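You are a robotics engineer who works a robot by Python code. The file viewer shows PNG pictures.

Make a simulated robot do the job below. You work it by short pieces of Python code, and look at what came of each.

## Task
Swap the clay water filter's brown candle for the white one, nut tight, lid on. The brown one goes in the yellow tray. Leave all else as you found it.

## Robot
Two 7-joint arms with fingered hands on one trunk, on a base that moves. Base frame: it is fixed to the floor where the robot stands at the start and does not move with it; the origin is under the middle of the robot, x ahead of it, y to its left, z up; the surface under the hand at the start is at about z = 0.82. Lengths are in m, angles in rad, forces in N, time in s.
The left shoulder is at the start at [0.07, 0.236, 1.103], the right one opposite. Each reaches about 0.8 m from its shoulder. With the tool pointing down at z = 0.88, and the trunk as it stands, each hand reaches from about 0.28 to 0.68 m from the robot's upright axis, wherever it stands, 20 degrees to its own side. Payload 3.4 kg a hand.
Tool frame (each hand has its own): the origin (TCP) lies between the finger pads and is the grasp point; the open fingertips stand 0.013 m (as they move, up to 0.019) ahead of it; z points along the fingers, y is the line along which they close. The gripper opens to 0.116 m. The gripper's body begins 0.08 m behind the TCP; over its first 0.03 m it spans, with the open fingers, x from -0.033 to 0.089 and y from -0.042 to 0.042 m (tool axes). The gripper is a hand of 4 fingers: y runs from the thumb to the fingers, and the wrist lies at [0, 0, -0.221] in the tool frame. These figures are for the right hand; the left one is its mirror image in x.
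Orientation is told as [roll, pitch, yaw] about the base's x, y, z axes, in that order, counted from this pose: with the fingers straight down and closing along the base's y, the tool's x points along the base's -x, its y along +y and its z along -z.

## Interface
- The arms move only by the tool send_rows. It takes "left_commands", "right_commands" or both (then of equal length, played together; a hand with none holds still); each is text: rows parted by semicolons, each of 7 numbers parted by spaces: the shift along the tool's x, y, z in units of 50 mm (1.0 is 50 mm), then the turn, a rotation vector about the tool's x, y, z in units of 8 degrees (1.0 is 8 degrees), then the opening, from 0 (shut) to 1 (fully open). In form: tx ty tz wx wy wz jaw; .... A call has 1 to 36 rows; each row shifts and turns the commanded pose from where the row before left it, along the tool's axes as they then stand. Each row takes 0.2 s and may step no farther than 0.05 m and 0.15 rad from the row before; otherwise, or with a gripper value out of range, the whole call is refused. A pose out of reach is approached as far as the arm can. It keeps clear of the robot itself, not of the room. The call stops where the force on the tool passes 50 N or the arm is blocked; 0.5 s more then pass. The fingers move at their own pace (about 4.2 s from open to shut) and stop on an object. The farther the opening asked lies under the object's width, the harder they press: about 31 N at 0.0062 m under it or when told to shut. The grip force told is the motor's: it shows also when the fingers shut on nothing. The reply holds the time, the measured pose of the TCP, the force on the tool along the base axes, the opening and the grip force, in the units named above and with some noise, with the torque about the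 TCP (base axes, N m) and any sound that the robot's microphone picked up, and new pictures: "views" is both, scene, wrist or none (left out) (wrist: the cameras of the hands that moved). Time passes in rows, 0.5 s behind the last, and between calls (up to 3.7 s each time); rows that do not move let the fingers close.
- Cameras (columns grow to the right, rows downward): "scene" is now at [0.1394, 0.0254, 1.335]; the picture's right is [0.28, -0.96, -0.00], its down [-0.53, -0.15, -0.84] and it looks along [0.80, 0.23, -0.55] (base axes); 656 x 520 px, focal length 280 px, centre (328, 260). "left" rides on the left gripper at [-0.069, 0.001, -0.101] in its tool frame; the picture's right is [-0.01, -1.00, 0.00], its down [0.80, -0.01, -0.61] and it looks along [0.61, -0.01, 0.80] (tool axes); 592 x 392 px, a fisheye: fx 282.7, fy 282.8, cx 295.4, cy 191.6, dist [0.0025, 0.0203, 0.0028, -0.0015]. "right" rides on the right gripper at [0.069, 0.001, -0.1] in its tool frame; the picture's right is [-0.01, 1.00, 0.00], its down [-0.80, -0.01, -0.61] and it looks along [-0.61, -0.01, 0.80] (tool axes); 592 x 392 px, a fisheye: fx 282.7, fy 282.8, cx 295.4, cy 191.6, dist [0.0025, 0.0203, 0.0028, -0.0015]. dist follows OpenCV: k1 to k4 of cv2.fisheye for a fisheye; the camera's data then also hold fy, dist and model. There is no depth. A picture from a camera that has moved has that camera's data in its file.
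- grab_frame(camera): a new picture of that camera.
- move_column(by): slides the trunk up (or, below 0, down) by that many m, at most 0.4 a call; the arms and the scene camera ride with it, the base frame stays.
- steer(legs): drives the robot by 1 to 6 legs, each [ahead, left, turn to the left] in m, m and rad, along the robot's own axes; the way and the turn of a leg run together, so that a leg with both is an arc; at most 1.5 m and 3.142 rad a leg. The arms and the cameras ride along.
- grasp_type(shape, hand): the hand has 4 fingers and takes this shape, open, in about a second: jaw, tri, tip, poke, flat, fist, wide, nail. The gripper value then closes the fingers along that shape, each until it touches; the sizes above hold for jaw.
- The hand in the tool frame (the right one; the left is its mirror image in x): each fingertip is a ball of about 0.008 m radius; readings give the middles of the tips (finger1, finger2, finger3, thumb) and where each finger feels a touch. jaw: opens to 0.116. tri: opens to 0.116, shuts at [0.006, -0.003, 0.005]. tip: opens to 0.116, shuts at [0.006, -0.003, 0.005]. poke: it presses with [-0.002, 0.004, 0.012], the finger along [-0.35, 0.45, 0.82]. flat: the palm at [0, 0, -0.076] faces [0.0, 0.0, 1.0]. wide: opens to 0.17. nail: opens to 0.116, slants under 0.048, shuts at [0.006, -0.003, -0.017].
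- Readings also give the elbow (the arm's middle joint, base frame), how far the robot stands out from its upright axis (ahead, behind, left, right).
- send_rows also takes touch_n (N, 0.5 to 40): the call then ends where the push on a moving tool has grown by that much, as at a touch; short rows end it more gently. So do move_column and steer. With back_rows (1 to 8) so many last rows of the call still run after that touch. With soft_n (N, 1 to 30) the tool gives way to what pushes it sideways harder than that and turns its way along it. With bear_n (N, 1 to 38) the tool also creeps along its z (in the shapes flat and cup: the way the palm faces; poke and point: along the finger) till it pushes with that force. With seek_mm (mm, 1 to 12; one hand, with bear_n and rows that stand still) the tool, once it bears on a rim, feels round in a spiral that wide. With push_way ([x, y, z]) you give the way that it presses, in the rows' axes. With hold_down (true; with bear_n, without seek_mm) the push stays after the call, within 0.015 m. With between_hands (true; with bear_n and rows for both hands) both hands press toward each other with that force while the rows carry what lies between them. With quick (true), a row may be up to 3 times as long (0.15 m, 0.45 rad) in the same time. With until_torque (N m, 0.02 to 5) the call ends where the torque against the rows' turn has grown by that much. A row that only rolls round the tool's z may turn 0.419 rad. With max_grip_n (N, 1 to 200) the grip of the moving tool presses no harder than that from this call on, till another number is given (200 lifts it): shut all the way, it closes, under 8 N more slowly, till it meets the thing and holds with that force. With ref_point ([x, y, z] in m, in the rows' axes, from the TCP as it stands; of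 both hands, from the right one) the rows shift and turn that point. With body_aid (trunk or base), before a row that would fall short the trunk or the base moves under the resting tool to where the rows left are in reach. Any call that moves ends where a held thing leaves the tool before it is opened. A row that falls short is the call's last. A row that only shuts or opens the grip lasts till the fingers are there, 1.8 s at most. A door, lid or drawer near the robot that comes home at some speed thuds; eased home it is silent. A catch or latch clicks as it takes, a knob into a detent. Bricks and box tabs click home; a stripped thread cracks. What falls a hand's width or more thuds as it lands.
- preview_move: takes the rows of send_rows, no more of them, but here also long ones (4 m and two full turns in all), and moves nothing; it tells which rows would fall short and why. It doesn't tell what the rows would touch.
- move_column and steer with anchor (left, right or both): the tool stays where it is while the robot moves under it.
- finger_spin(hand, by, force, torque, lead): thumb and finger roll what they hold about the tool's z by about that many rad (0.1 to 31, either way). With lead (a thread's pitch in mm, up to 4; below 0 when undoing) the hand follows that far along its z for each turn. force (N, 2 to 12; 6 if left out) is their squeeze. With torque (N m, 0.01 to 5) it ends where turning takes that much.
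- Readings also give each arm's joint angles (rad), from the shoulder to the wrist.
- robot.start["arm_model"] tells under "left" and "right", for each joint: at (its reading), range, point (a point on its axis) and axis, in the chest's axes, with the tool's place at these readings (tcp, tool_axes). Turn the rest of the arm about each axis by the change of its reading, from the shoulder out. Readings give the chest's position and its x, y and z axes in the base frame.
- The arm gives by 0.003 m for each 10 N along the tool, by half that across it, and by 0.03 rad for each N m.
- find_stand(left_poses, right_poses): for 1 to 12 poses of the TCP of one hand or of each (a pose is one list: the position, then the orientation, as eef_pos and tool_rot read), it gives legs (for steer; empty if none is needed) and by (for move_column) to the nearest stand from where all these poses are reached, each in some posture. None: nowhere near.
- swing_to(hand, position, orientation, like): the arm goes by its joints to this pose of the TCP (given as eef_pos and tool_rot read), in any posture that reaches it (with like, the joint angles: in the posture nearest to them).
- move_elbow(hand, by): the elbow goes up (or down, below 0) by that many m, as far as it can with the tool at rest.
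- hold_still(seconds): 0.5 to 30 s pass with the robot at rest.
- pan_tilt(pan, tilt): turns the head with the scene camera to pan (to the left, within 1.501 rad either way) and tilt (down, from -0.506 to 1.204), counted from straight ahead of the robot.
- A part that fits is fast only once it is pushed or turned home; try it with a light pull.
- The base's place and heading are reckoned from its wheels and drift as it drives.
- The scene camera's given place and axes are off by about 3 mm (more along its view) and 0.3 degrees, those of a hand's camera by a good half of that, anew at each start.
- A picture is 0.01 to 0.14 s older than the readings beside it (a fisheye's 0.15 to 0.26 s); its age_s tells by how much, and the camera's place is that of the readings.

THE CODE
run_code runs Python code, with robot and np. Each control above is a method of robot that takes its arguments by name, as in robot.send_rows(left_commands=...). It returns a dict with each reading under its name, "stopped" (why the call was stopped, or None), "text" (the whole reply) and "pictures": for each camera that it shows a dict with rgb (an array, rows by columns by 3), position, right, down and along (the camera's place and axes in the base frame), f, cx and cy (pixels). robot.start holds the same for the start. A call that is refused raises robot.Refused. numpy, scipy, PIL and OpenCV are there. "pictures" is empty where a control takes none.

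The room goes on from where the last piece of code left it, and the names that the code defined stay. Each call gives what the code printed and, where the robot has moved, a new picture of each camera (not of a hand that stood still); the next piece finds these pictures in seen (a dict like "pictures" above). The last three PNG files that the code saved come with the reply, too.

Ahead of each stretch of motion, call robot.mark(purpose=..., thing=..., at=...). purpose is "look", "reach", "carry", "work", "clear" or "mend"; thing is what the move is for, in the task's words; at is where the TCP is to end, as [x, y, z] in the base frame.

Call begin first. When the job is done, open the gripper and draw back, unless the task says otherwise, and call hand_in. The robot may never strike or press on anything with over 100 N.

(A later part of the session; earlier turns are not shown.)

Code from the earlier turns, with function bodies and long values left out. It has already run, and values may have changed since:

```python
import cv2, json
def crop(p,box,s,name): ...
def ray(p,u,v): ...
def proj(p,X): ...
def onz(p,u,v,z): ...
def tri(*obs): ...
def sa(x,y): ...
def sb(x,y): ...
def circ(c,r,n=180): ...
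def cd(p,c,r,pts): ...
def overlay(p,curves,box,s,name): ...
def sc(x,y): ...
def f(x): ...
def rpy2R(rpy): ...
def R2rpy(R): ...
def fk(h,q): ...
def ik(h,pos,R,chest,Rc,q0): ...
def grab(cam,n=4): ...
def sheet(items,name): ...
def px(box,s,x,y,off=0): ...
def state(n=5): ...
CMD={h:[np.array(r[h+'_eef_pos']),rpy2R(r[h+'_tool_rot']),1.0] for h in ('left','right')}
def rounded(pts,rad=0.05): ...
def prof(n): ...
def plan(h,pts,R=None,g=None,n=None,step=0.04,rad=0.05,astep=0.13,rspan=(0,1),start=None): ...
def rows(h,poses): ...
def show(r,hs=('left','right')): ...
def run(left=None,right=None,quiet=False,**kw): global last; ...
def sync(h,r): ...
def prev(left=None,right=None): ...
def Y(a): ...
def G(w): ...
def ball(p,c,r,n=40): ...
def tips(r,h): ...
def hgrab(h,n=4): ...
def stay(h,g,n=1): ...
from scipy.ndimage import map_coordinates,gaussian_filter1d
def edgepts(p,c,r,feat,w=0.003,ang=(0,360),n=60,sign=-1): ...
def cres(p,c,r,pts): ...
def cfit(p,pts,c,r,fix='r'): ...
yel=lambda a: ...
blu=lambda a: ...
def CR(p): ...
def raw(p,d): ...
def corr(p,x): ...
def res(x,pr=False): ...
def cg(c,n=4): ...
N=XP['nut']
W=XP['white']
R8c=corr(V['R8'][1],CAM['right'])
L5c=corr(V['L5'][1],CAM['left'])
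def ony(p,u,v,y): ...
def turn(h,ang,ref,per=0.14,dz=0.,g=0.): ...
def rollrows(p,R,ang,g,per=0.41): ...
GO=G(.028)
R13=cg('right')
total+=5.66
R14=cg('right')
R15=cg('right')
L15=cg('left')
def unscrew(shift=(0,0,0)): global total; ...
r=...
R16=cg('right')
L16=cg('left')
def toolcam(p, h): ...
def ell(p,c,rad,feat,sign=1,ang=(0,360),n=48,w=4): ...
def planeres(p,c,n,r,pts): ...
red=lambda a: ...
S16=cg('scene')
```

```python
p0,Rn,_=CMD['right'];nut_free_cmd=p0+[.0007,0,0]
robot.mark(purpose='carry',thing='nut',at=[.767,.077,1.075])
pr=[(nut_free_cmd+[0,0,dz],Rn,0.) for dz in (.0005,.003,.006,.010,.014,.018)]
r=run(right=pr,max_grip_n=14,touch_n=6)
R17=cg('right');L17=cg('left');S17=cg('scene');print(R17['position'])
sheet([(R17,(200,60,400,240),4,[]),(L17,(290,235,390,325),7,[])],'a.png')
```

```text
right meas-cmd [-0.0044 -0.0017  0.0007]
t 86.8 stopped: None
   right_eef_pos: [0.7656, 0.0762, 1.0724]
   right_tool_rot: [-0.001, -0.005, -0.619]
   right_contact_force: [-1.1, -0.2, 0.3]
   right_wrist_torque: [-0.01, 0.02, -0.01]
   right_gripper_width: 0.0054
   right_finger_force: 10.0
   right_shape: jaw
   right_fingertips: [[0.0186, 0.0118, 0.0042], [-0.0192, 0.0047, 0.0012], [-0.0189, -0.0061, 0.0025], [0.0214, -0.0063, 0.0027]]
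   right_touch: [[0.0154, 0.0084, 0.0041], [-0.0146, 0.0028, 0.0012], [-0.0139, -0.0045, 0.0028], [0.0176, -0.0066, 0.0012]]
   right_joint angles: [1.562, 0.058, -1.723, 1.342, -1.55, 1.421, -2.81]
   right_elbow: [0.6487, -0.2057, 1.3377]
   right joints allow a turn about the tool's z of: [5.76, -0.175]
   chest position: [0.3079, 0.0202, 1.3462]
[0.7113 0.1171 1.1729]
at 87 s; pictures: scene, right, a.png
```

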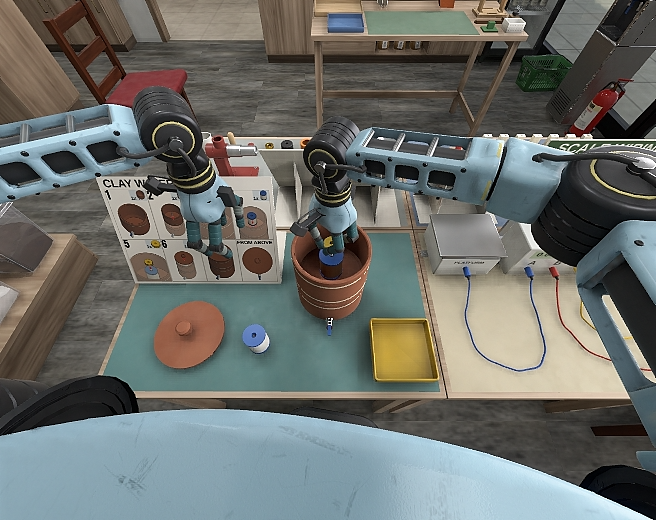

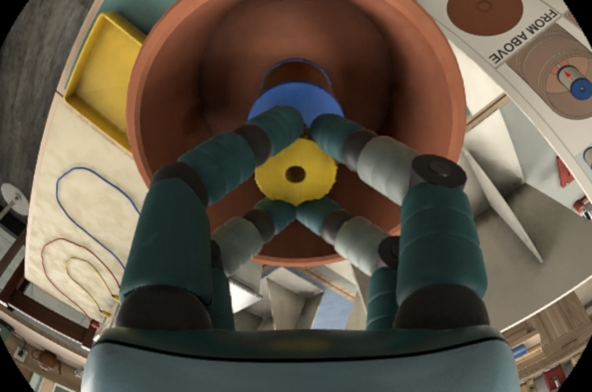

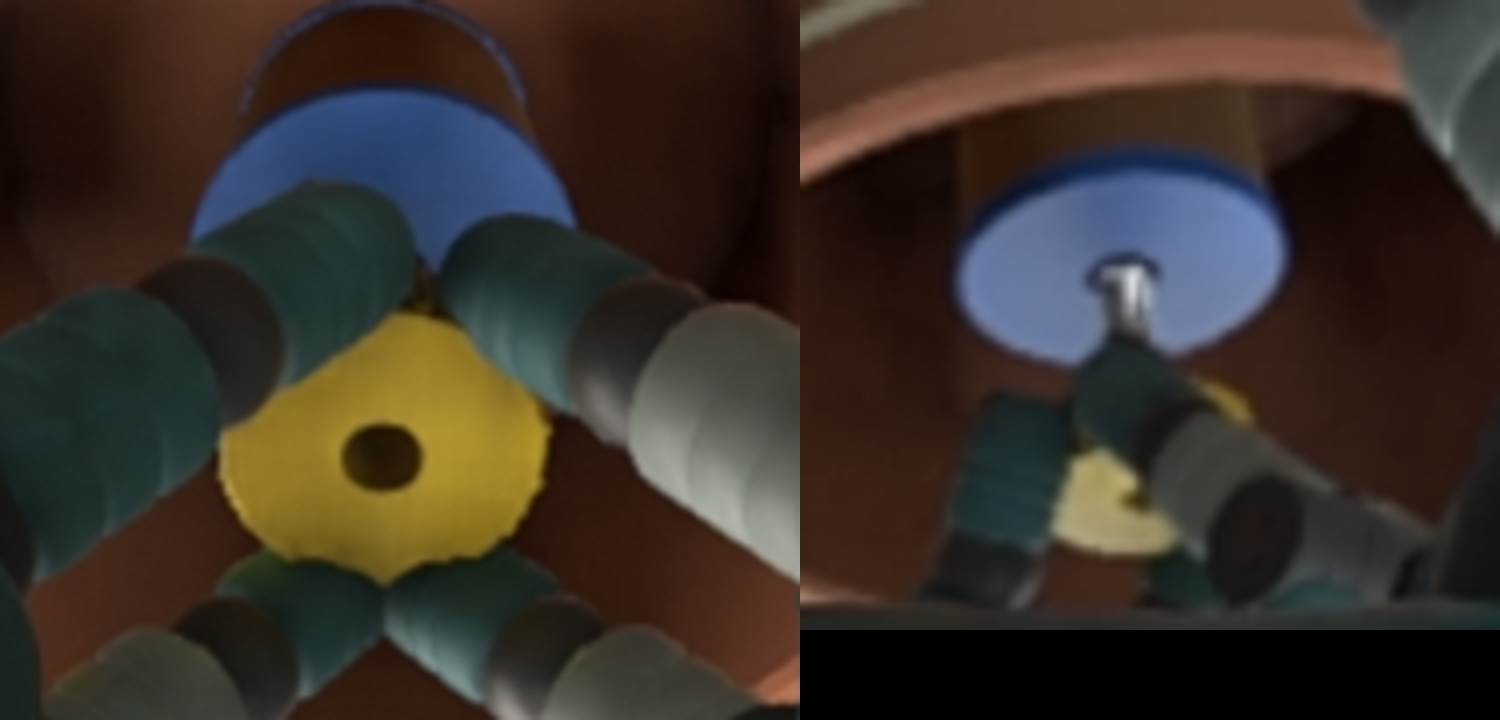

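```python
print(r['left_eef_pos'],r['left_tool_rot'])
nut_up_cmd=CMD['right'][0].copy();nut_up_meas=np.array(r['right_eef_pos'])
CMD['left'][0]=np.array(r['left_eef_pos'])
pr=plan('right',[nut_up_cmd+[0,0,.05],(.77,-.25,1.13)],rad=.04)
pl=stay('left',G(.056),3)+plan('left',[(.766,.0772,1.125),(.766,.0772,1.066)],rad=.045,step=.03)
prev(pl,pr)
robot.mark(purpose='reach',thing='brown candle',at=[.766,.077,1.024])
r=run(pl,pr)
L18=cg('left');S18=cg('scene');R18=cg('right');print(L18['position'])
sheet([(L18,(170,20,420,260),4,[circ([N[0],N[1],1.033],.027,50)]),(S18,(290,200,370,290),7,[])],'a.png')
```

```text
[0.7142, 0.2736, 1.1217] [0.0, -0.002, 1.565]
right hand would fall short: row 8, 9, 10, 11, 12 (row 8: joint 7 at its end (1 is at the shoulder); short by 0.018 m and 0.0 rad; another posture of the arm reaches the last pose; with body_aid the robot looks for a place from which the rows are in reach)
left fingertips at the last pose, as now bent (base frame): [[0.732, 0.096, 1.061], [0.732, 0.058, 1.062], [0.803, 0.058, 1.061], [0.804, 0.096, 1.061]]
right fingertips at the last pose, as now bent (base frame): [[0.76, -0.231, 1.127], [0.786, -0.259, 1.13], [0.78, -0.267, 1.129], [0.747, -0.244, 1.128]]
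left meas-cmd [-0.0234  0.0903  0.0577]
right meas-cmd [-0.0037  0.1219 -0.0018]
t 89.8 stopped: None
   left_eef_pos: [0.7426, 0.1675, 1.1237]
   left_tool_rot: [0.0, -0.004, 1.565]
   left_contact_force: [-0.4, 0.5, 0.7]
   left_wrist_torque: [0.0, 0.0, -0.05]
   left_gripper_width: 0.0559
   left_finger_force: 0.0
   left_shape: jaw
   left_fingertips: [[-0.0189, 0.0358, 0.0056], [0.0193, 0.0353, 0.0039], [0.0187, -0.0358, 0.0047], [-0.0188, -0.0359, 0.0056]]
   left_joint angles: [1.656, 0.798, -1.663, 1.937, -1.531, 1.522, 1.131]
   left_elbow: [0.5856, 0.4319, 1.3618]
   right_eef_pos: [0.7663, -0.1281, 1.1282]
   right_tool_rot: [-0.002, 0.003, -0.618]
   right_contact_force: [-0.1, 0.7, -0.7]
   right_wrist_torque: [-0.02, 0.04, 0.01]
   right_gripper_width: 0.0066
   right_finger_force: 8.9
   right_shape: jaw
   right_fingertips: [[0.0186, 0.0118, 0.0042], [-0.0192, 0.0047, 0.0012], [-0.0189, -0.0061, 0.0024], [0.0214, -0.0063, 0.0027]]
   right_touch: [[0.0149, 0.0082, 0.0043], [-0.0137, 0.0031, 0.0007], [-0.0134, -0.0062, 0.0022], [0.0182, -0.0059, -0.0001]]
   right_joint angles: [1.55, 0.745, -1.529, 1.829, -1.578, 1.602, -3.009]
   right_elbow: [0.5953, -0.3839, 1.3431]
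   right hand out of reach, approached as far as the arm can: row 8 (row 8: joint 7 at its end (1 is at the shoulder); short by 0.014 m and 0.0 rad)
   left joints allow a turn about the tool's z of: [4.014, -1.745]
   right joints allow a turn about the tool's z of: [5.934, 0.0]
   chest position: [0.309, 0.0185, 1.3455]
[0.7418 0.2386 1.2263]
at 90 s; pictures: scene, right, left, a.png
```

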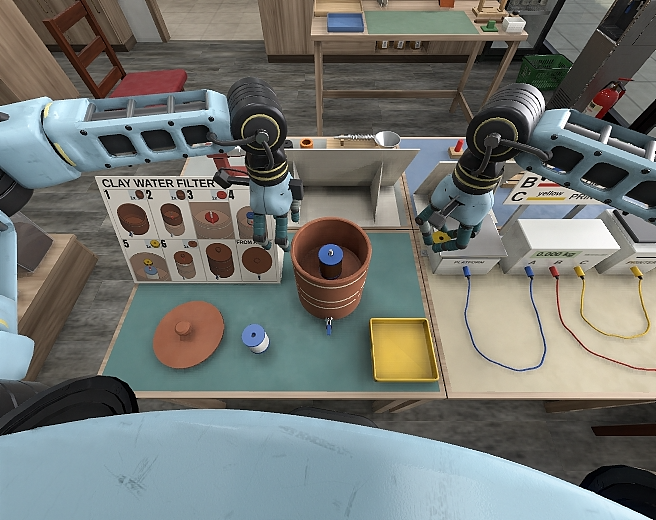

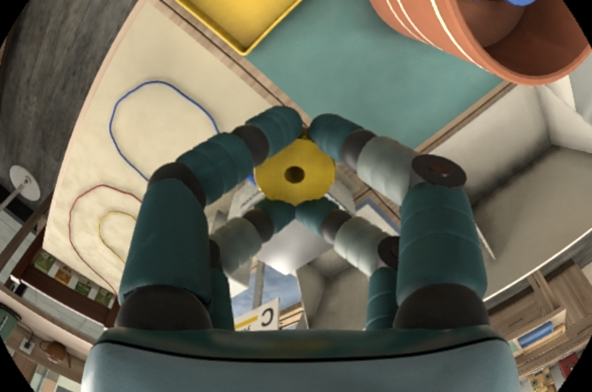

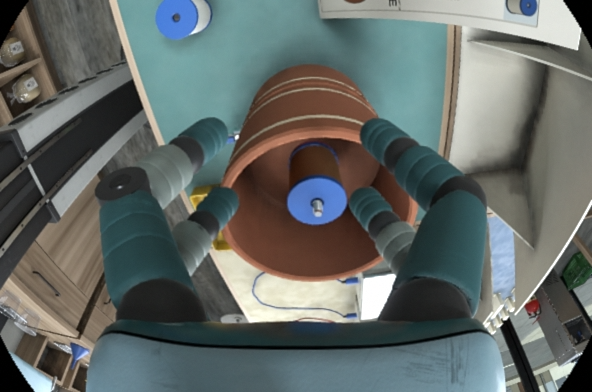

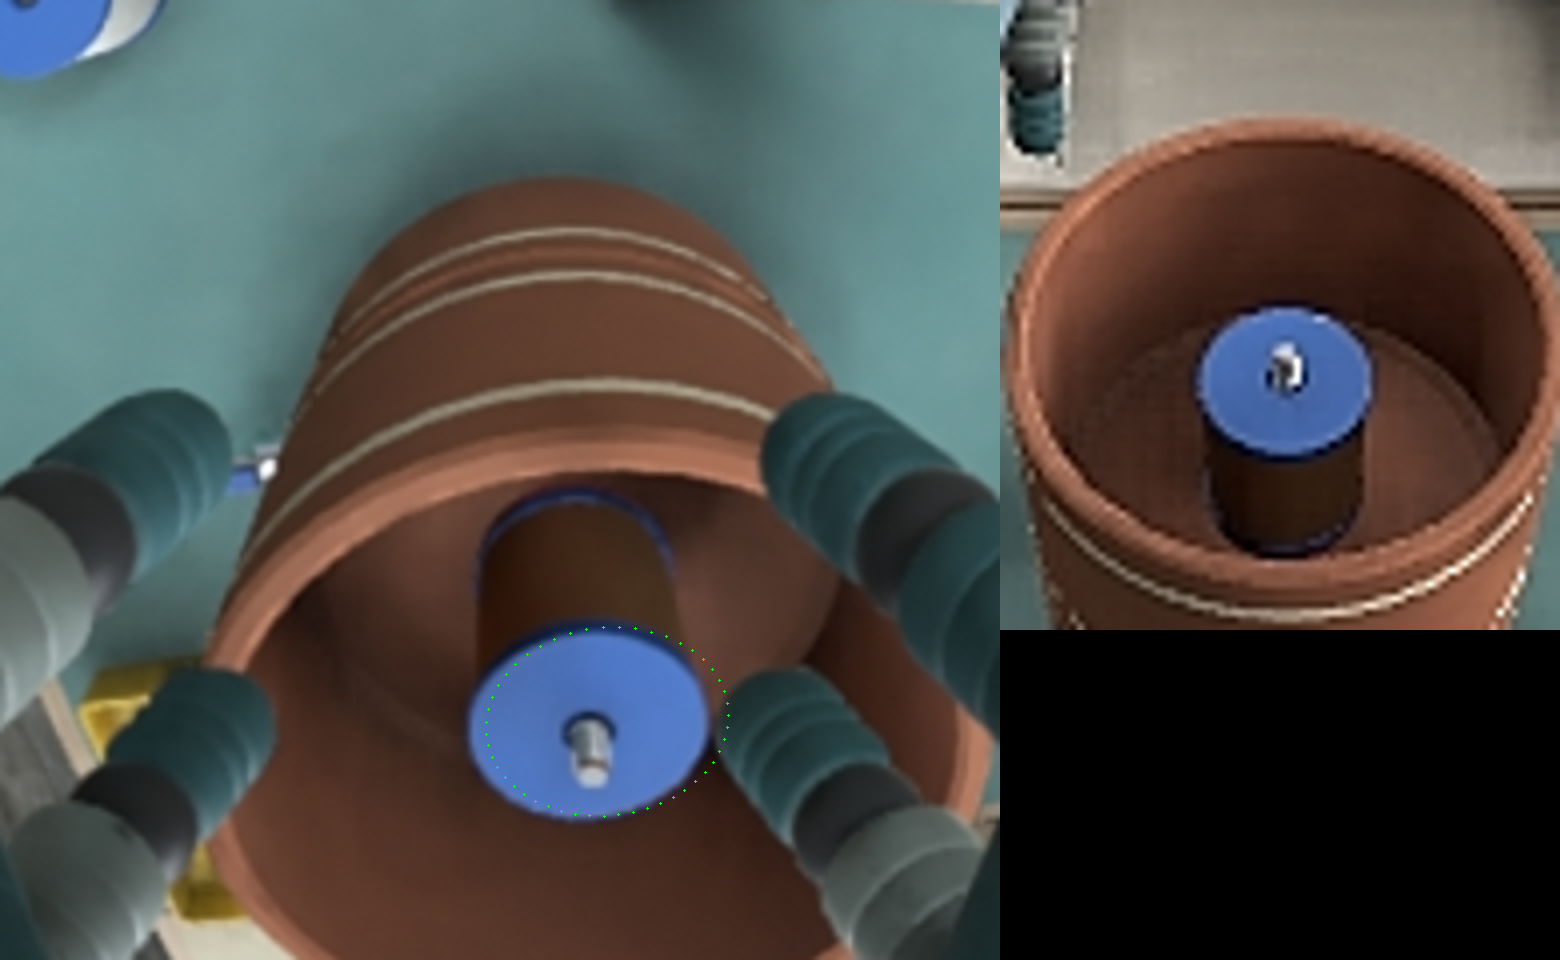

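```python
sync('left',r);sync('right',r)
def ok(left=None,right=None):
    d={h:list(p) for h,p in (('left',left),('right',right)) if p is not None}
    n=max(len(p) for p in d.values())
    for h in d: d[h]+= [d[h][-1]]*(n-len(d[h]))
    t=robot.preview_move(**{h+'_commands':rows(h,p) for h,p in d.items()})['text']
    assert t.startswith('every row'),t
print(onz(S18,*px((290,200),7,1286,380,1000),1.033),onz(L18,*px((170,20),4,589,731),1.033),onz(L18,176,18,.8894),W)
pr=plan('right',[(.77,-.26,1.13)],Y(-1.1))
pl=plan('left',[(.7635,.0772,1.125),(.7635,.0772,1.066)],Y(np.pi/2),rad=.045,step=.03)
ok(pl,pr)
r=run(pl,pr)
L19=cg('left');S19=cg('scene');print(L19['position'])
e=edgepts(L19,[.763,.079,1.033],.027,blu,w=.005,ang=(140,400));print(cfit(L19,e,[.763,.079,1.033],.027,'z'))
sheet([(L19,(170,20,420,260),4,[circ([N[0],N[1],1.033],.027,50)]),(S19,(290,200,370,290),7,[])],'a.png')
```

```text
[0.7625 0.0782 1.033 ] [0.7623 0.0791 1.033 ] [0.6042 0.2353 0.8894] [0.6033 0.2381 0.8894]
left meas-cmd [0.0016 0.0018 0.    ]
right meas-cmd [-0.0005 -0.0005 -0.0023]
t 92.5 stopped: None
   left_eef_pos: [0.7651, 0.079, 1.066]
   left_tool_rot: [-0.005, 0.001, 1.574]
   left_contact_force: [-0.1, -0.5, 0.7]
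   left_wrist_torque: [-0.01, 0.0, 0.0]
   left_gripper_width: 0.0559
   left_finger_force: 0.0
   left_shape: jaw
   left_fingertips: [[-0.0189, 0.0358, 0.0056], [0.0193, 0.0353, 0.0039], [0.0187, -0.0358, 0.0047], [-0.0188, -0.0359, 0.0056]]
   left_joint angles: [1.539, 0.466, -1.705, 1.688, -1.625, 1.421, 1.23]
   left_elbow: [0.6309, 0.3481, 1.3318]
   right_eef_pos: [0.7695, -0.2605, 1.1277]
   right_tool_rot: [0.003, -0.004, -1.103]
   right_contact_force: [0.1, 0.3, 0.3]
   right_wrist_torque: [0.0, 0.0, -0.03]
   right_gripper_width: 0.0066
   right_finger_force: 10.1
   right_shape: jaw
   right_fingertips: [[0.0186, 0.0118, 0.0042], [-0.0192, 0.0047, 0.0012], [-0.0188, -0.006, 0.0013], [0.0214, -0.0063, 0.0027]]
   right_touch: [[0.0152, 0.0088, 0.0041], [-0.0145, 0.004, 0.0013], [-0.0147, -0.0066, 0.0026], [0.0186, -0.0059, 0.0012]]
   right_joint angles: [1.527, 1.093, -1.499, 1.855, -1.59, 1.607, -2.847]
   right_elbow: [0.5262, -0.4451, 1.3419]
   left joints allow a turn about the tool's z of: [4.189, -1.745]
   right joints allow a turn about the tool's z of: [5.76, 0.0]
   chest position: [0.3078, 0.0163, 1.3448]
[0.7622 0.1494 1.1682]
(array([0.7624, 0.0784, 1.033 ]), np.float64(0.026557761499216466), np.float64(0.00010961159973023474))
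at 92 s; pictures: scene, right, left, a.png
```

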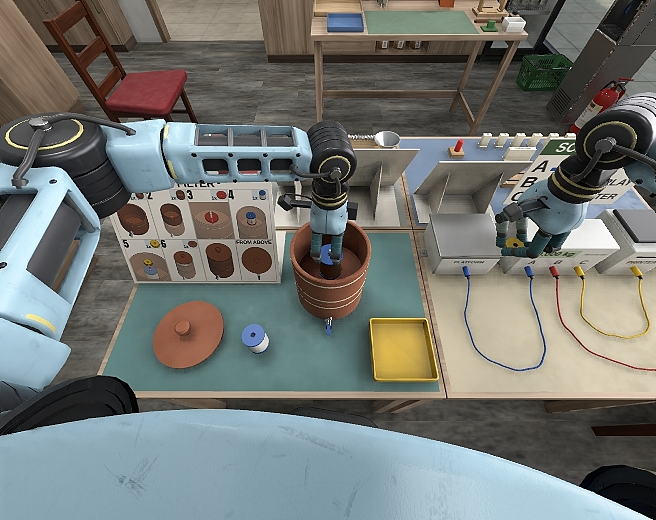

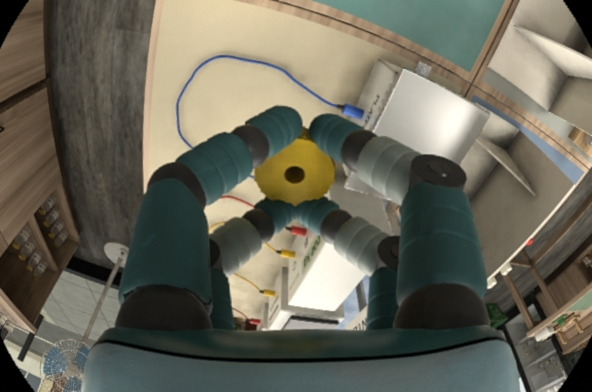

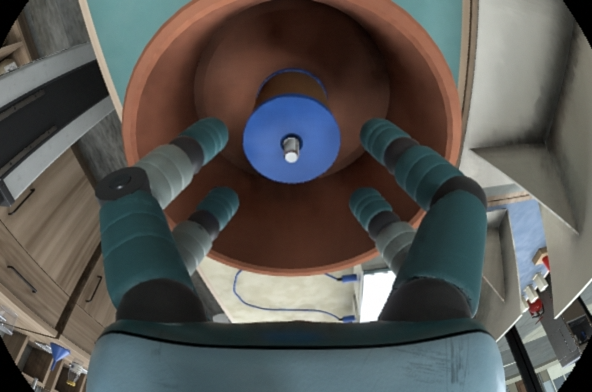

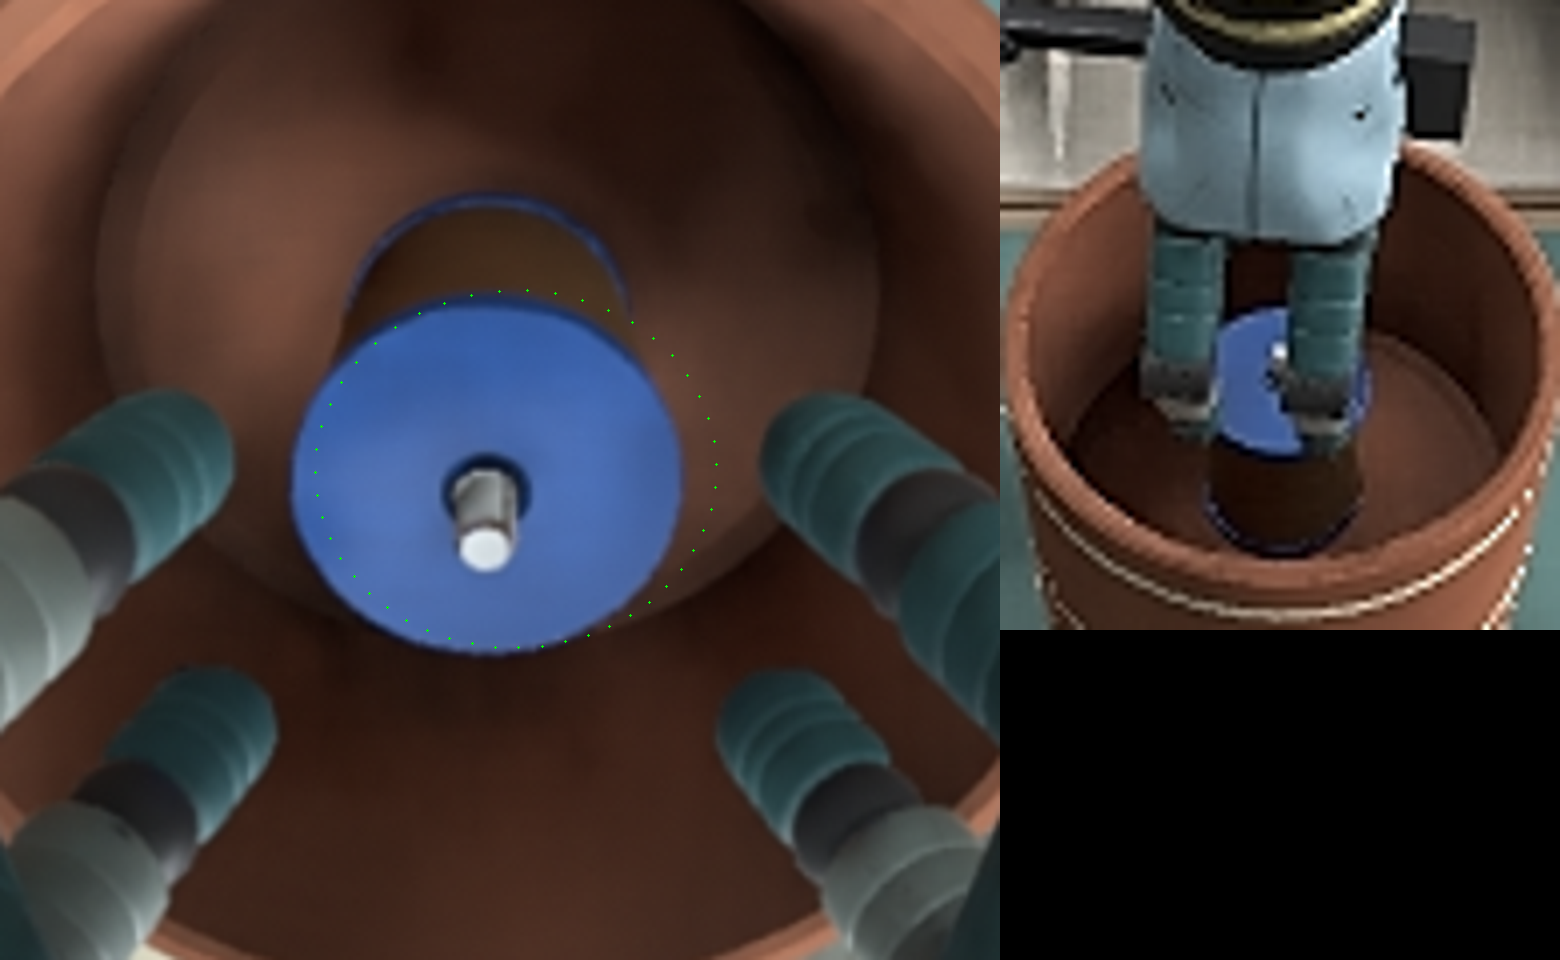

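```python
TP=[px((170,20),4,*q) for q in ((160,465),(835,467),(212,730),(780,733))]
def lcen(p): return np.mean([onz(p,*q,p['position'][2]-.1065) for q in TP],0)
print([onz(L19,*q,L19['position'][2]-.1065) for q in TP]);hc=lcen(L19);print(hc)
d=np.array([.7624,.0784])-hc[:2];print(d)
assert np.abs(d).max()<.005
tgt=CMD['left'][0]+np.r_[d,-.042]
pl=plan('left',[tgt],n=5);pl+=[(tgt,pl[-1][1],0.)]
r=run(pl,max_grip_n=18)
L20=cg('left');S20=cg('scene');print(L20['position'])
sheet([(L20,(170,40,420,280),4,[]),(S20,(290,200,370,290),7,[])],'a.png')
```

```text
[array([0.7274, 0.0974, 1.0617]), array([0.7997, 0.0977, 1.0617]), array([0.7282, 0.0608, 1.0617]), array([0.7993, 0.0606, 1.0617])]
[0.7636 0.0791 1.0617]
[-0.0012 -0.0007]
left meas-cmd [ 0.0017  0.0017 -0.0004]
t 95.3 stopped: None
   left_eef_pos: [0.764, 0.0782, 1.0236]
   left_tool_rot: [-0.006, 0.0, 1.574]
   left_contact_force: [-0.1, 0.6, -0.1]
   left_wrist_torque: [-0.01, 0.01, -0.03]
   left_gripper_width: 0.0364
   left_finger_force: 12.9
   left_shape: jaw
   left_fingertips: [[-0.0188, 0.0243, 0.0033], [0.0183, 0.0269, 0.0034], [0.0183, -0.0257, 0.0045], [-0.019, -0.0239, 0.0051]]
   left_touch: [[-0.0153, 0.0201, 0.0037], [0.0166, 0.0222, 0.0038], [0.0148, -0.0218, 0.0042], [-0.0151, -0.0215, 0.0041]]
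   left_joint angles: [1.487, 0.445, -1.773, 1.653, -1.676, 1.335, 1.23]
   left_elbow: [0.6293, 0.3495, 1.3169]
   left joints allow a turn about the tool's z of: [4.189, -1.745]
   chest position: [0.3082, 0.0176, 1.3455]
[0.7622 0.1479 1.1268]
at 95 s; pictures: scene, left, a.png
```

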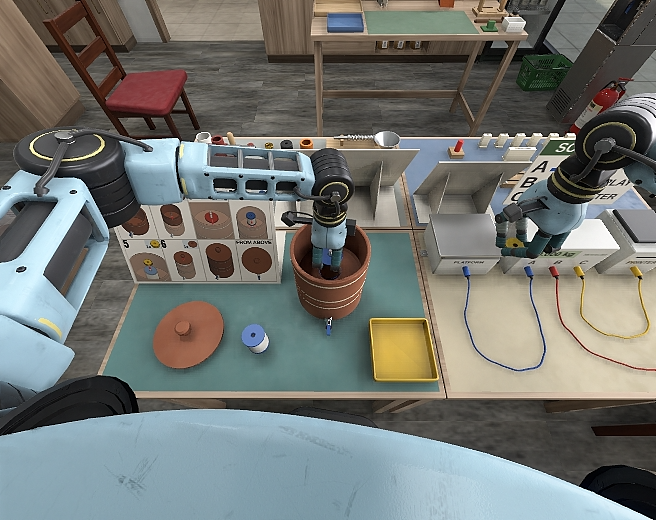

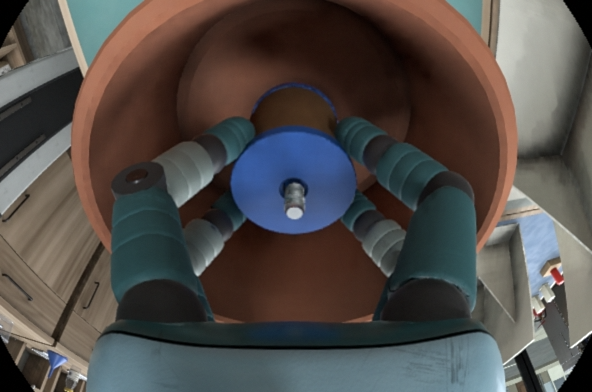

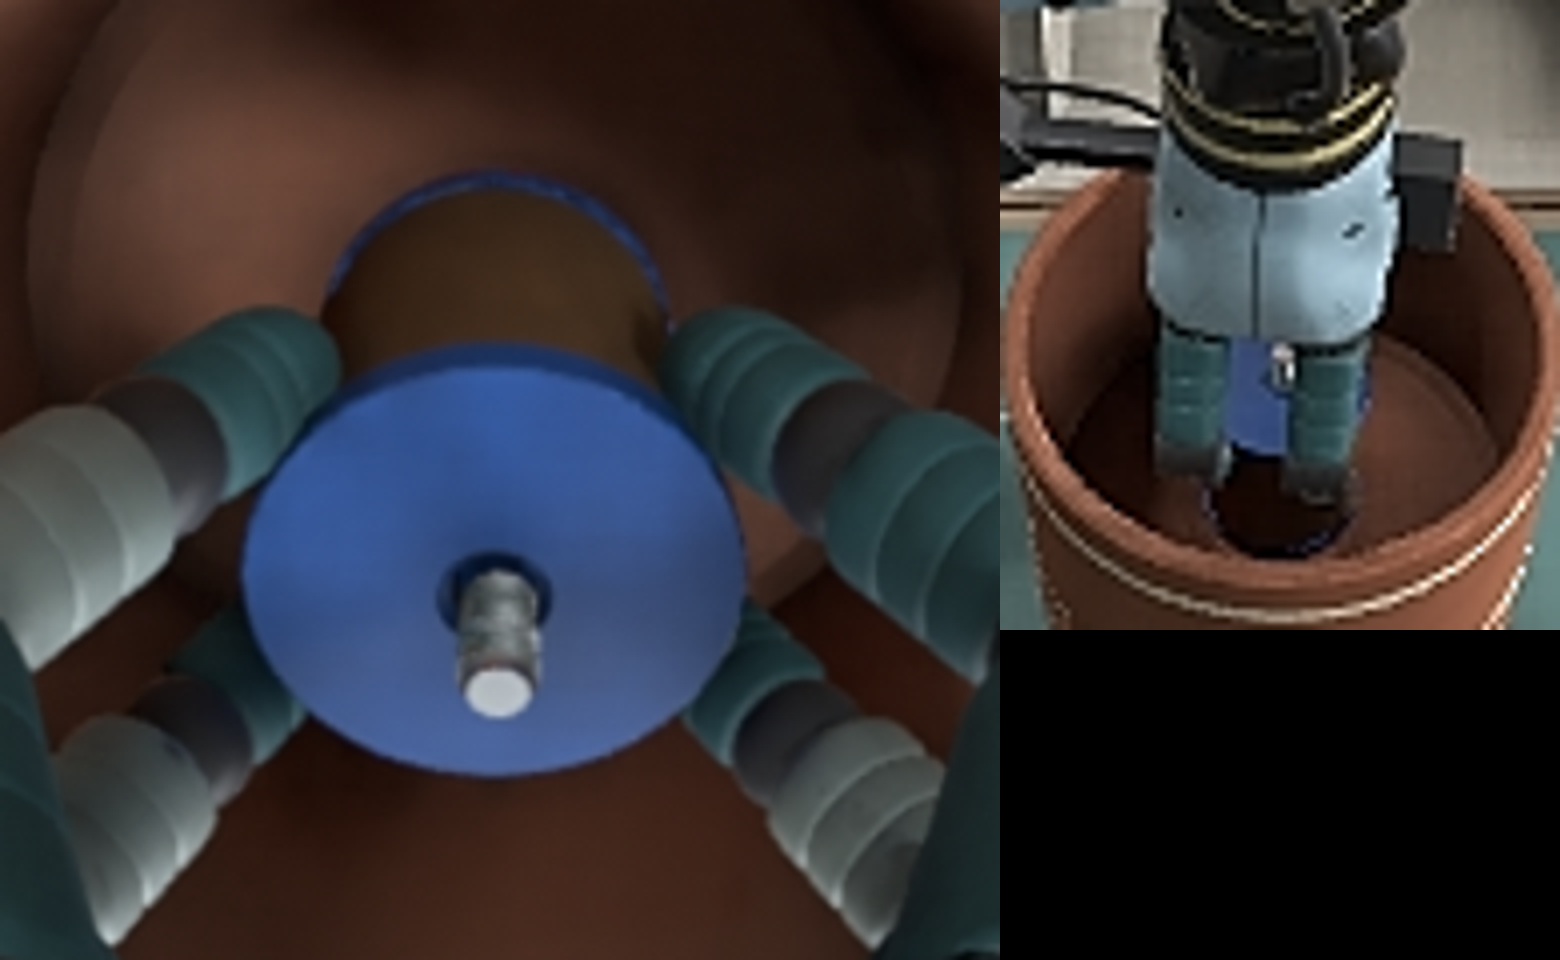

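```python
cand_cmd=CMD['left'][0].copy();cand_meas=np.array(r['left_eef_pos'])
robot.mark(purpose='carry',thing='brown candle',at=[.635,-.10,.885])
r=run(plan('left',[cand_cmd+[0,0,.094]],n=8))
candup_meas=np.array(r['left_eef_pos']);candup_rot=r['left_tool_rot']
L21=cg('left');S21=cg('scene');print(L21['position'])
sheet([(L21,(150,0,440,260),3.4,[]),(S21,(290,190,370,290),7,[])],'a.png')
```

```text
left meas-cmd [0.0004 0.0006 0.0004]
t 97.4 stopped: None
   left_eef_pos: [0.7627, 0.0771, 1.1184]
   left_tool_rot: [-0.006, 0.002, 1.575]
   left_contact_force: [-0.7, 0.2, -1.6]
   left_wrist_torque: [0.01, 0.01, 0.01]
   left_gripper_width: 0.0361
   left_finger_force: 17.9
   left_shape: jaw
   left_fingertips: [[-0.0188, 0.0243, 0.0033], [0.0183, 0.0269, 0.0034], [0.0183, -0.0257, 0.0045], [-0.019, -0.0234, 0.0045]]
   left_touch: [[-0.0162, 0.0202, 0.0042], [0.017, 0.022, 0.0039], [0.0162, -0.0219, 0.004], [-0.0145, -0.0205, 0.0045]]
   left_joint angles: [1.63, 0.478, -1.655, 1.716, -1.536, 1.503, 1.237]
   left_elbow: [0.627, 0.353, 1.3608]
   left joints allow a turn about the tool's z of: [4.189, -1.745]
   chest position: [0.3083, 0.0176, 1.3455]
[0.7607 0.149  1.2208]
at 97 s; pictures: scene, left, a.png
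```

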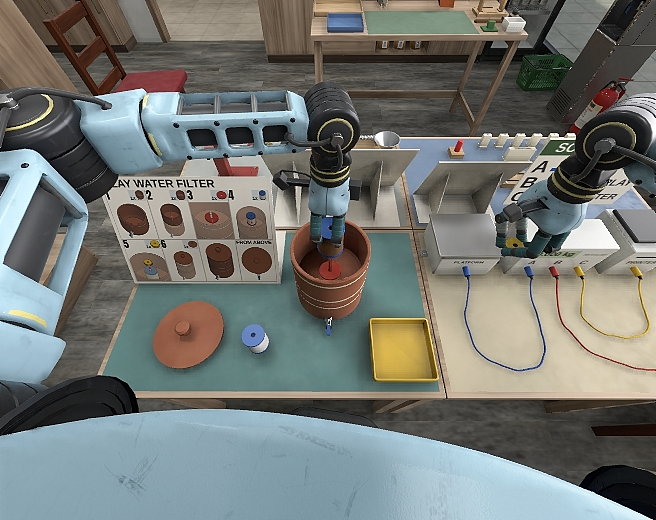

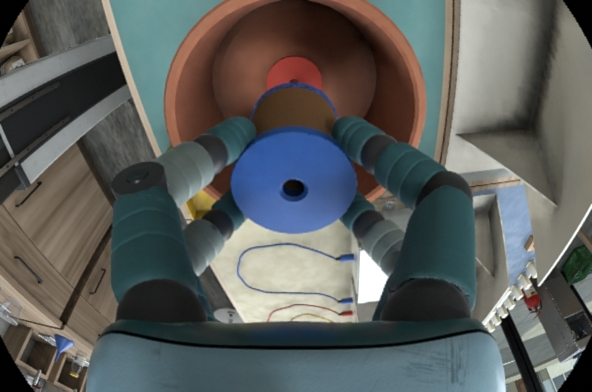

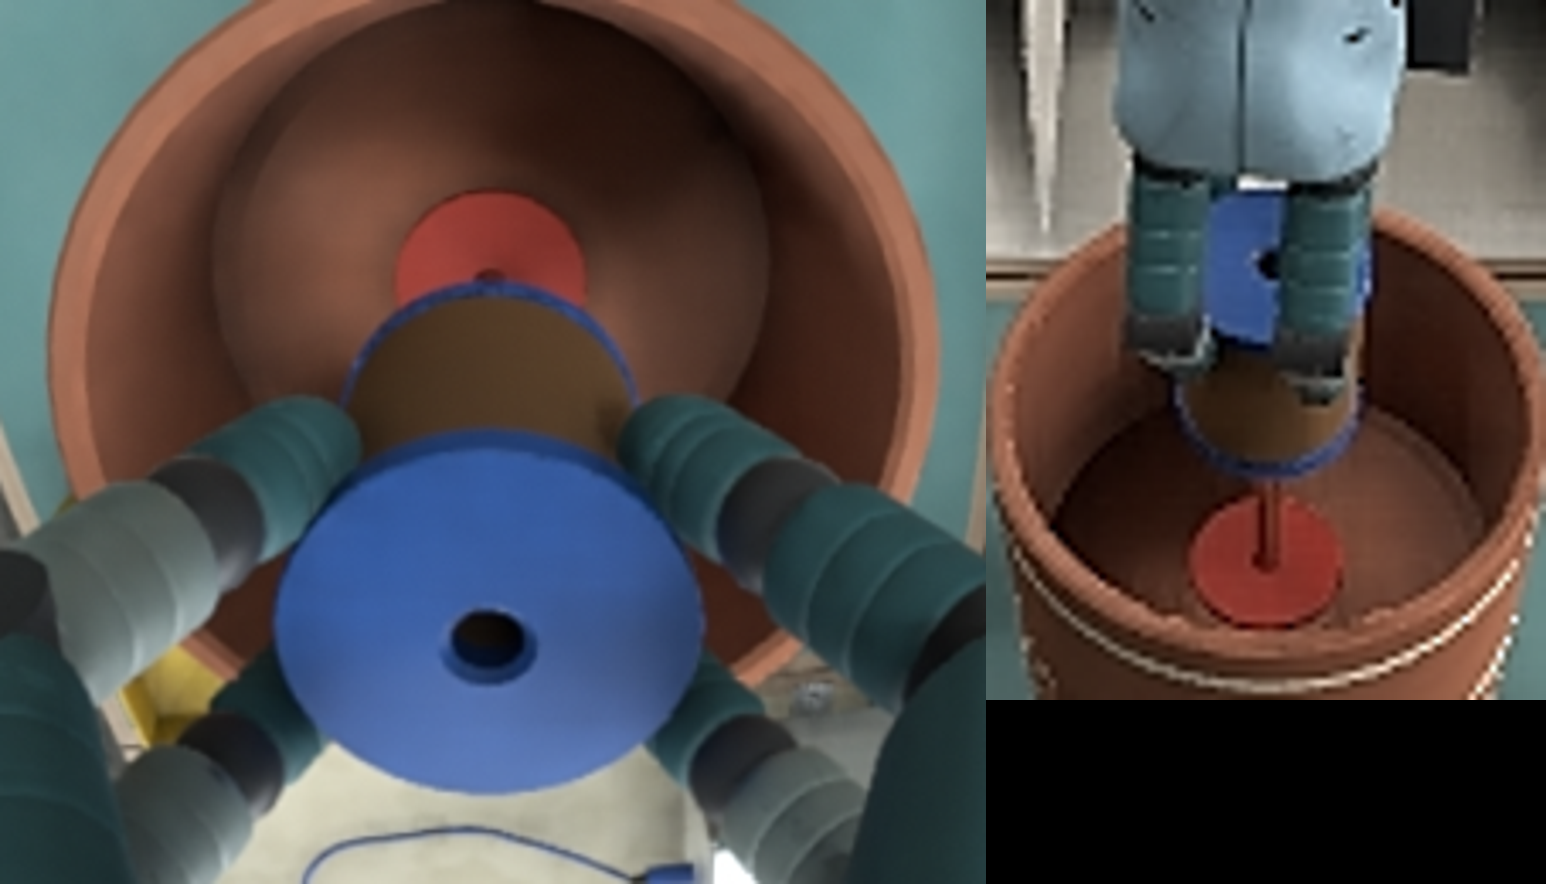

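```python
p0=CMD['left'][0]
pl=plan('left',[p0+[0,0,.028],(.628,-.108,1.135),(.628,-.108,.896)],rad=[.025,.08],step=.038)
print(np.array([p[0] for p in pl]))
print(ik('left',(.628,-.108,.88),Y(np.pi/2),np.array(r['chest position']),np.eye(3),np.array(r['left_joint angles'])))
dn=[(np.array([.628,-.108,z]),CMD['left'][1],0.) for z in np.arange(.893,.873,-.003)]
ok(pl+dn)
r=run(pl)
assert not r['stopped'] and 'out of reach' not in r['text']
r=run(dn,touch_n=2.5)
```

```text
[[ 0.7619  0.0759  1.1285]
 [ 0.7522  0.0627  1.1444]
 [ 0.7316  0.0343  1.1435]
 [ 0.7109  0.0059  1.1418]
 [ 0.6902 -0.0225  1.1401]
 [ 0.6696 -0.0509  1.1381]
 [ 0.6498 -0.0781  1.1286]
 [ 0.6349 -0.0986  1.1049]
 [ 0.6286 -0.1072  1.0717]
 [ 0.628  -0.108   1.0366]
 [ 0.628  -0.108   1.0015]
 [ 0.628  -0.108   0.9663]
 [ 0.628  -0.108   0.9312]
 [ 0.628  -0.108   0.9065]
 [ 0.628  -0.108   0.896 ]]
(array([ 0.9909, -0.1686, -1.7912,  1.234 , -2.0878,  1.3006,  1.5385]), np.float64(4.741698545816465e-05), array([[ 0.3751,  0.1863,  1.3459],
       [ 0.3751,  0.2532,  1.3459],
       [ 0.4429,  0.2395,  1.3017],
       [ 0.5937,  0.1798,  1.1961],
       [ 0.6215,  0.0909,  1.1565],
       [ 0.628 , -0.1079,  1.1014],
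       [ 0.628 , -0.1079,  1.0464]]))
left meas-cmd [0.0028 0.0006 0.0006]
t 100.9 stopped: None
   left_eef_pos: [0.6308, -0.1074, 0.8966]
   left_tool_rot: [-0.006, 0.002, 1.575]
   left_contact_force: [0.5, -0.5, -2.1]
   left_wrist_torque: [0.01, -0.04, 0.0]
   left_gripper_width: 0.0357
   left_finger_force: 18.1
   left_shape: jaw
   left_fingertips: [[-0.0188, 0.0243, 0.0033], [0.0183, 0.0269, 0.0034], [0.0183, -0.0257, 0.0045], [-0.0204, -0.0245, 0.0044]]
   left_touch: [[-0.015, 0.0198, 0.0044], [0.0171, 0.0222, 0.0043], [0.016, -0.0226, 0.0034], [-0.0149, -0.0206, 0.0043]]
   left_joint angles: [1.239, -0.22, -2.014, 1.297, -1.819, 1.143, 1.649]
   left_elbow: [0.6146, 0.1716, 1.248]
   left joints allow a turn about the tool's z of: [4.538, -1.396]
   chest position: [0.3073, 0.0168, 1.3452]
left meas-cmd [ 0.0044 -0.0003  0.0111]
t 102.6 stopped: stopped in row 6 (left hand): the force on the tool changed by as much as was asked; the commanded pose now lies on the row's line, as far along as the tool got
   left_eef_pos: [0.6324, -0.1083, 0.8861]
   left_tool_rot: [-0.004, 0.002, 1.574]
   left_contact_force: [-0.1, 0.2, 0.0]
   left_wrist_torque: [-0.03, 0.0, -0.01]
   left_gripper_width: 0.0358
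   left_finger_force: 18.0
   left_shape: jaw
   left_fingertips: [[-0.018, 0.0228, 0.0044], [0.0183, 0.0269, 0.0034], [0.0183, -0.0257, 0.0045], [-0.0204, -0.0245, 0.0044]]
   left_touch: [[-0.0156, 0.0202, 0.0042], [0.0168, 0.0215, 0.0043], [0.016, -0.0222, 0.0044], [-0.0152, -0.0209, 0.0041]]
   left_joint angles: [1.216, -0.23, -2.025, 1.264, -1.826, 1.127, 1.635]
   left_elbow: [0.6155, 0.1663, 1.2447]
   left joints allow a turn about the tool's z of: [4.538, -1.396]
   chest position: [0.3073, 0.0169, 1.3452]
   stopped in row 6 (left hand): the force on the tool changed by as much as was asked; the commanded pose now lies on the row's line, as far along as the tool got
at 103 s; pictures: scene, left
```

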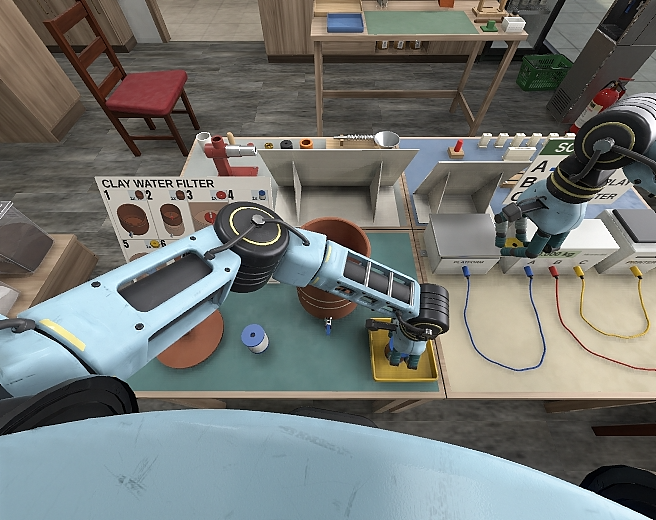

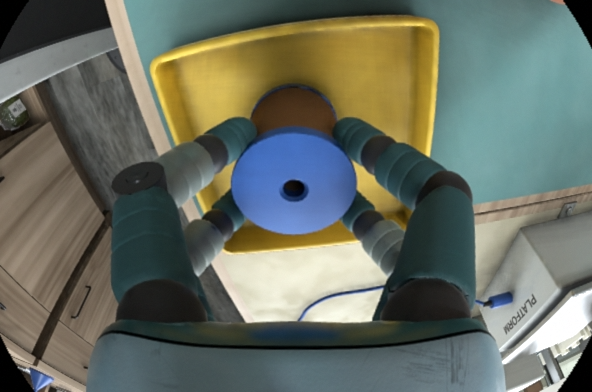

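```python
p0,Rl,_=CMD['left']
robot.mark(purpose='clear',thing='brown candle',at=[.632,-.108,.95])
r=run([(p0,Rl,G(.056))],quiet=True)
robot.mark(purpose='reach',thing='white candle',at=[.604,.236,.881])
RL=rpy2R([-.002,0,np.pi/2])
pl=plan('left',[p0+[0,0,.075],(.565,.05,.965),(.604,.236,.965),(.604,.236,.923)],RL,rad=[.04,.08,.035],step=.035)
print(np.array([p[0] for p in pl]));ok(pl)
r=run(pl)
L22=cg('left');S22=cg('scene')
e=edgepts(L22,[.604,.236,.8894],.027,blu,w=.006,ang=(140,400));c=cfit(L22,e,[.604,.236,.8894],.027,'z');print(c,cfit(L22,e,c[0],.02656),lcen(L22),L22['position'])
sheet([(L22,(170,20,420,260),4,[circ(c[0],c[1],50)]),(S22,(350,300,450,400),5,[])],'a.png')
```

```text
[[ 0.6324 -0.1083  0.8964]
 [ 0.6324 -0.1083  0.9204]
 [ 0.6282 -0.0984  0.952 ]
 [ 0.6157 -0.069   0.9621]
 [ 0.6022 -0.0374  0.9628]
 [ 0.5894 -0.0056  0.9636]
 [ 0.5805  0.0275  0.9642]
 [ 0.5762  0.0615  0.9647]
 [ 0.5767  0.0958  0.9649]
 [ 0.5817  0.1298  0.965 ]
 [ 0.5888  0.1634  0.965 ]
 [ 0.5958  0.197   0.965 ]
 [ 0.6024  0.2281  0.9555]
 [ 0.604   0.2359  0.9333]
 [ 0.604   0.236   0.923 ]]
left meas-cmd [-0.0014  0.0007  0.0007]
t 108.1 stopped: None
   left_eef_pos: [0.6026, 0.2367, 0.9237]
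   left_tool_rot: [-0.003, 0.001, 1.574]
   left_contact_force: [-1.1, 0.3, 0.1]
   left_wrist_torque: [-0.03, -0.03, -0.01]
   left_gripper_width: 0.0566
   left_finger_force: 0.0
   left_shape: jaw
   left_fingertips: [[-0.0192, 0.0356, 0.0032], [0.0179, 0.036, 0.0035], [0.0187, -0.037, 0.0045], [-0.0187, -0.0367, 0.0036]]
   left_joint angles: [1.422, 1.07, -2.196, 2.246, -2.164, 1.058, 1.363]
   left_elbow: [0.52, 0.4834, 1.3083]
   left joints allow a turn about the tool's z of: [4.538, -1.745]
   chest position: [0.3066, 0.018, 1.3459]
(array([0.6034, 0.2364, 0.8894]), np.float64(0.026485975554097454), np.float64(0.00012405809941144744)) (array([0.6034, 0.2362, 0.889 ]), 0.02656, np.float64(0.00012439778649073636)) [0.6025 0.2368 0.9188] [0.6015 0.3072 1.0253]
at 108 s; pictures: scene, left, a.png
```

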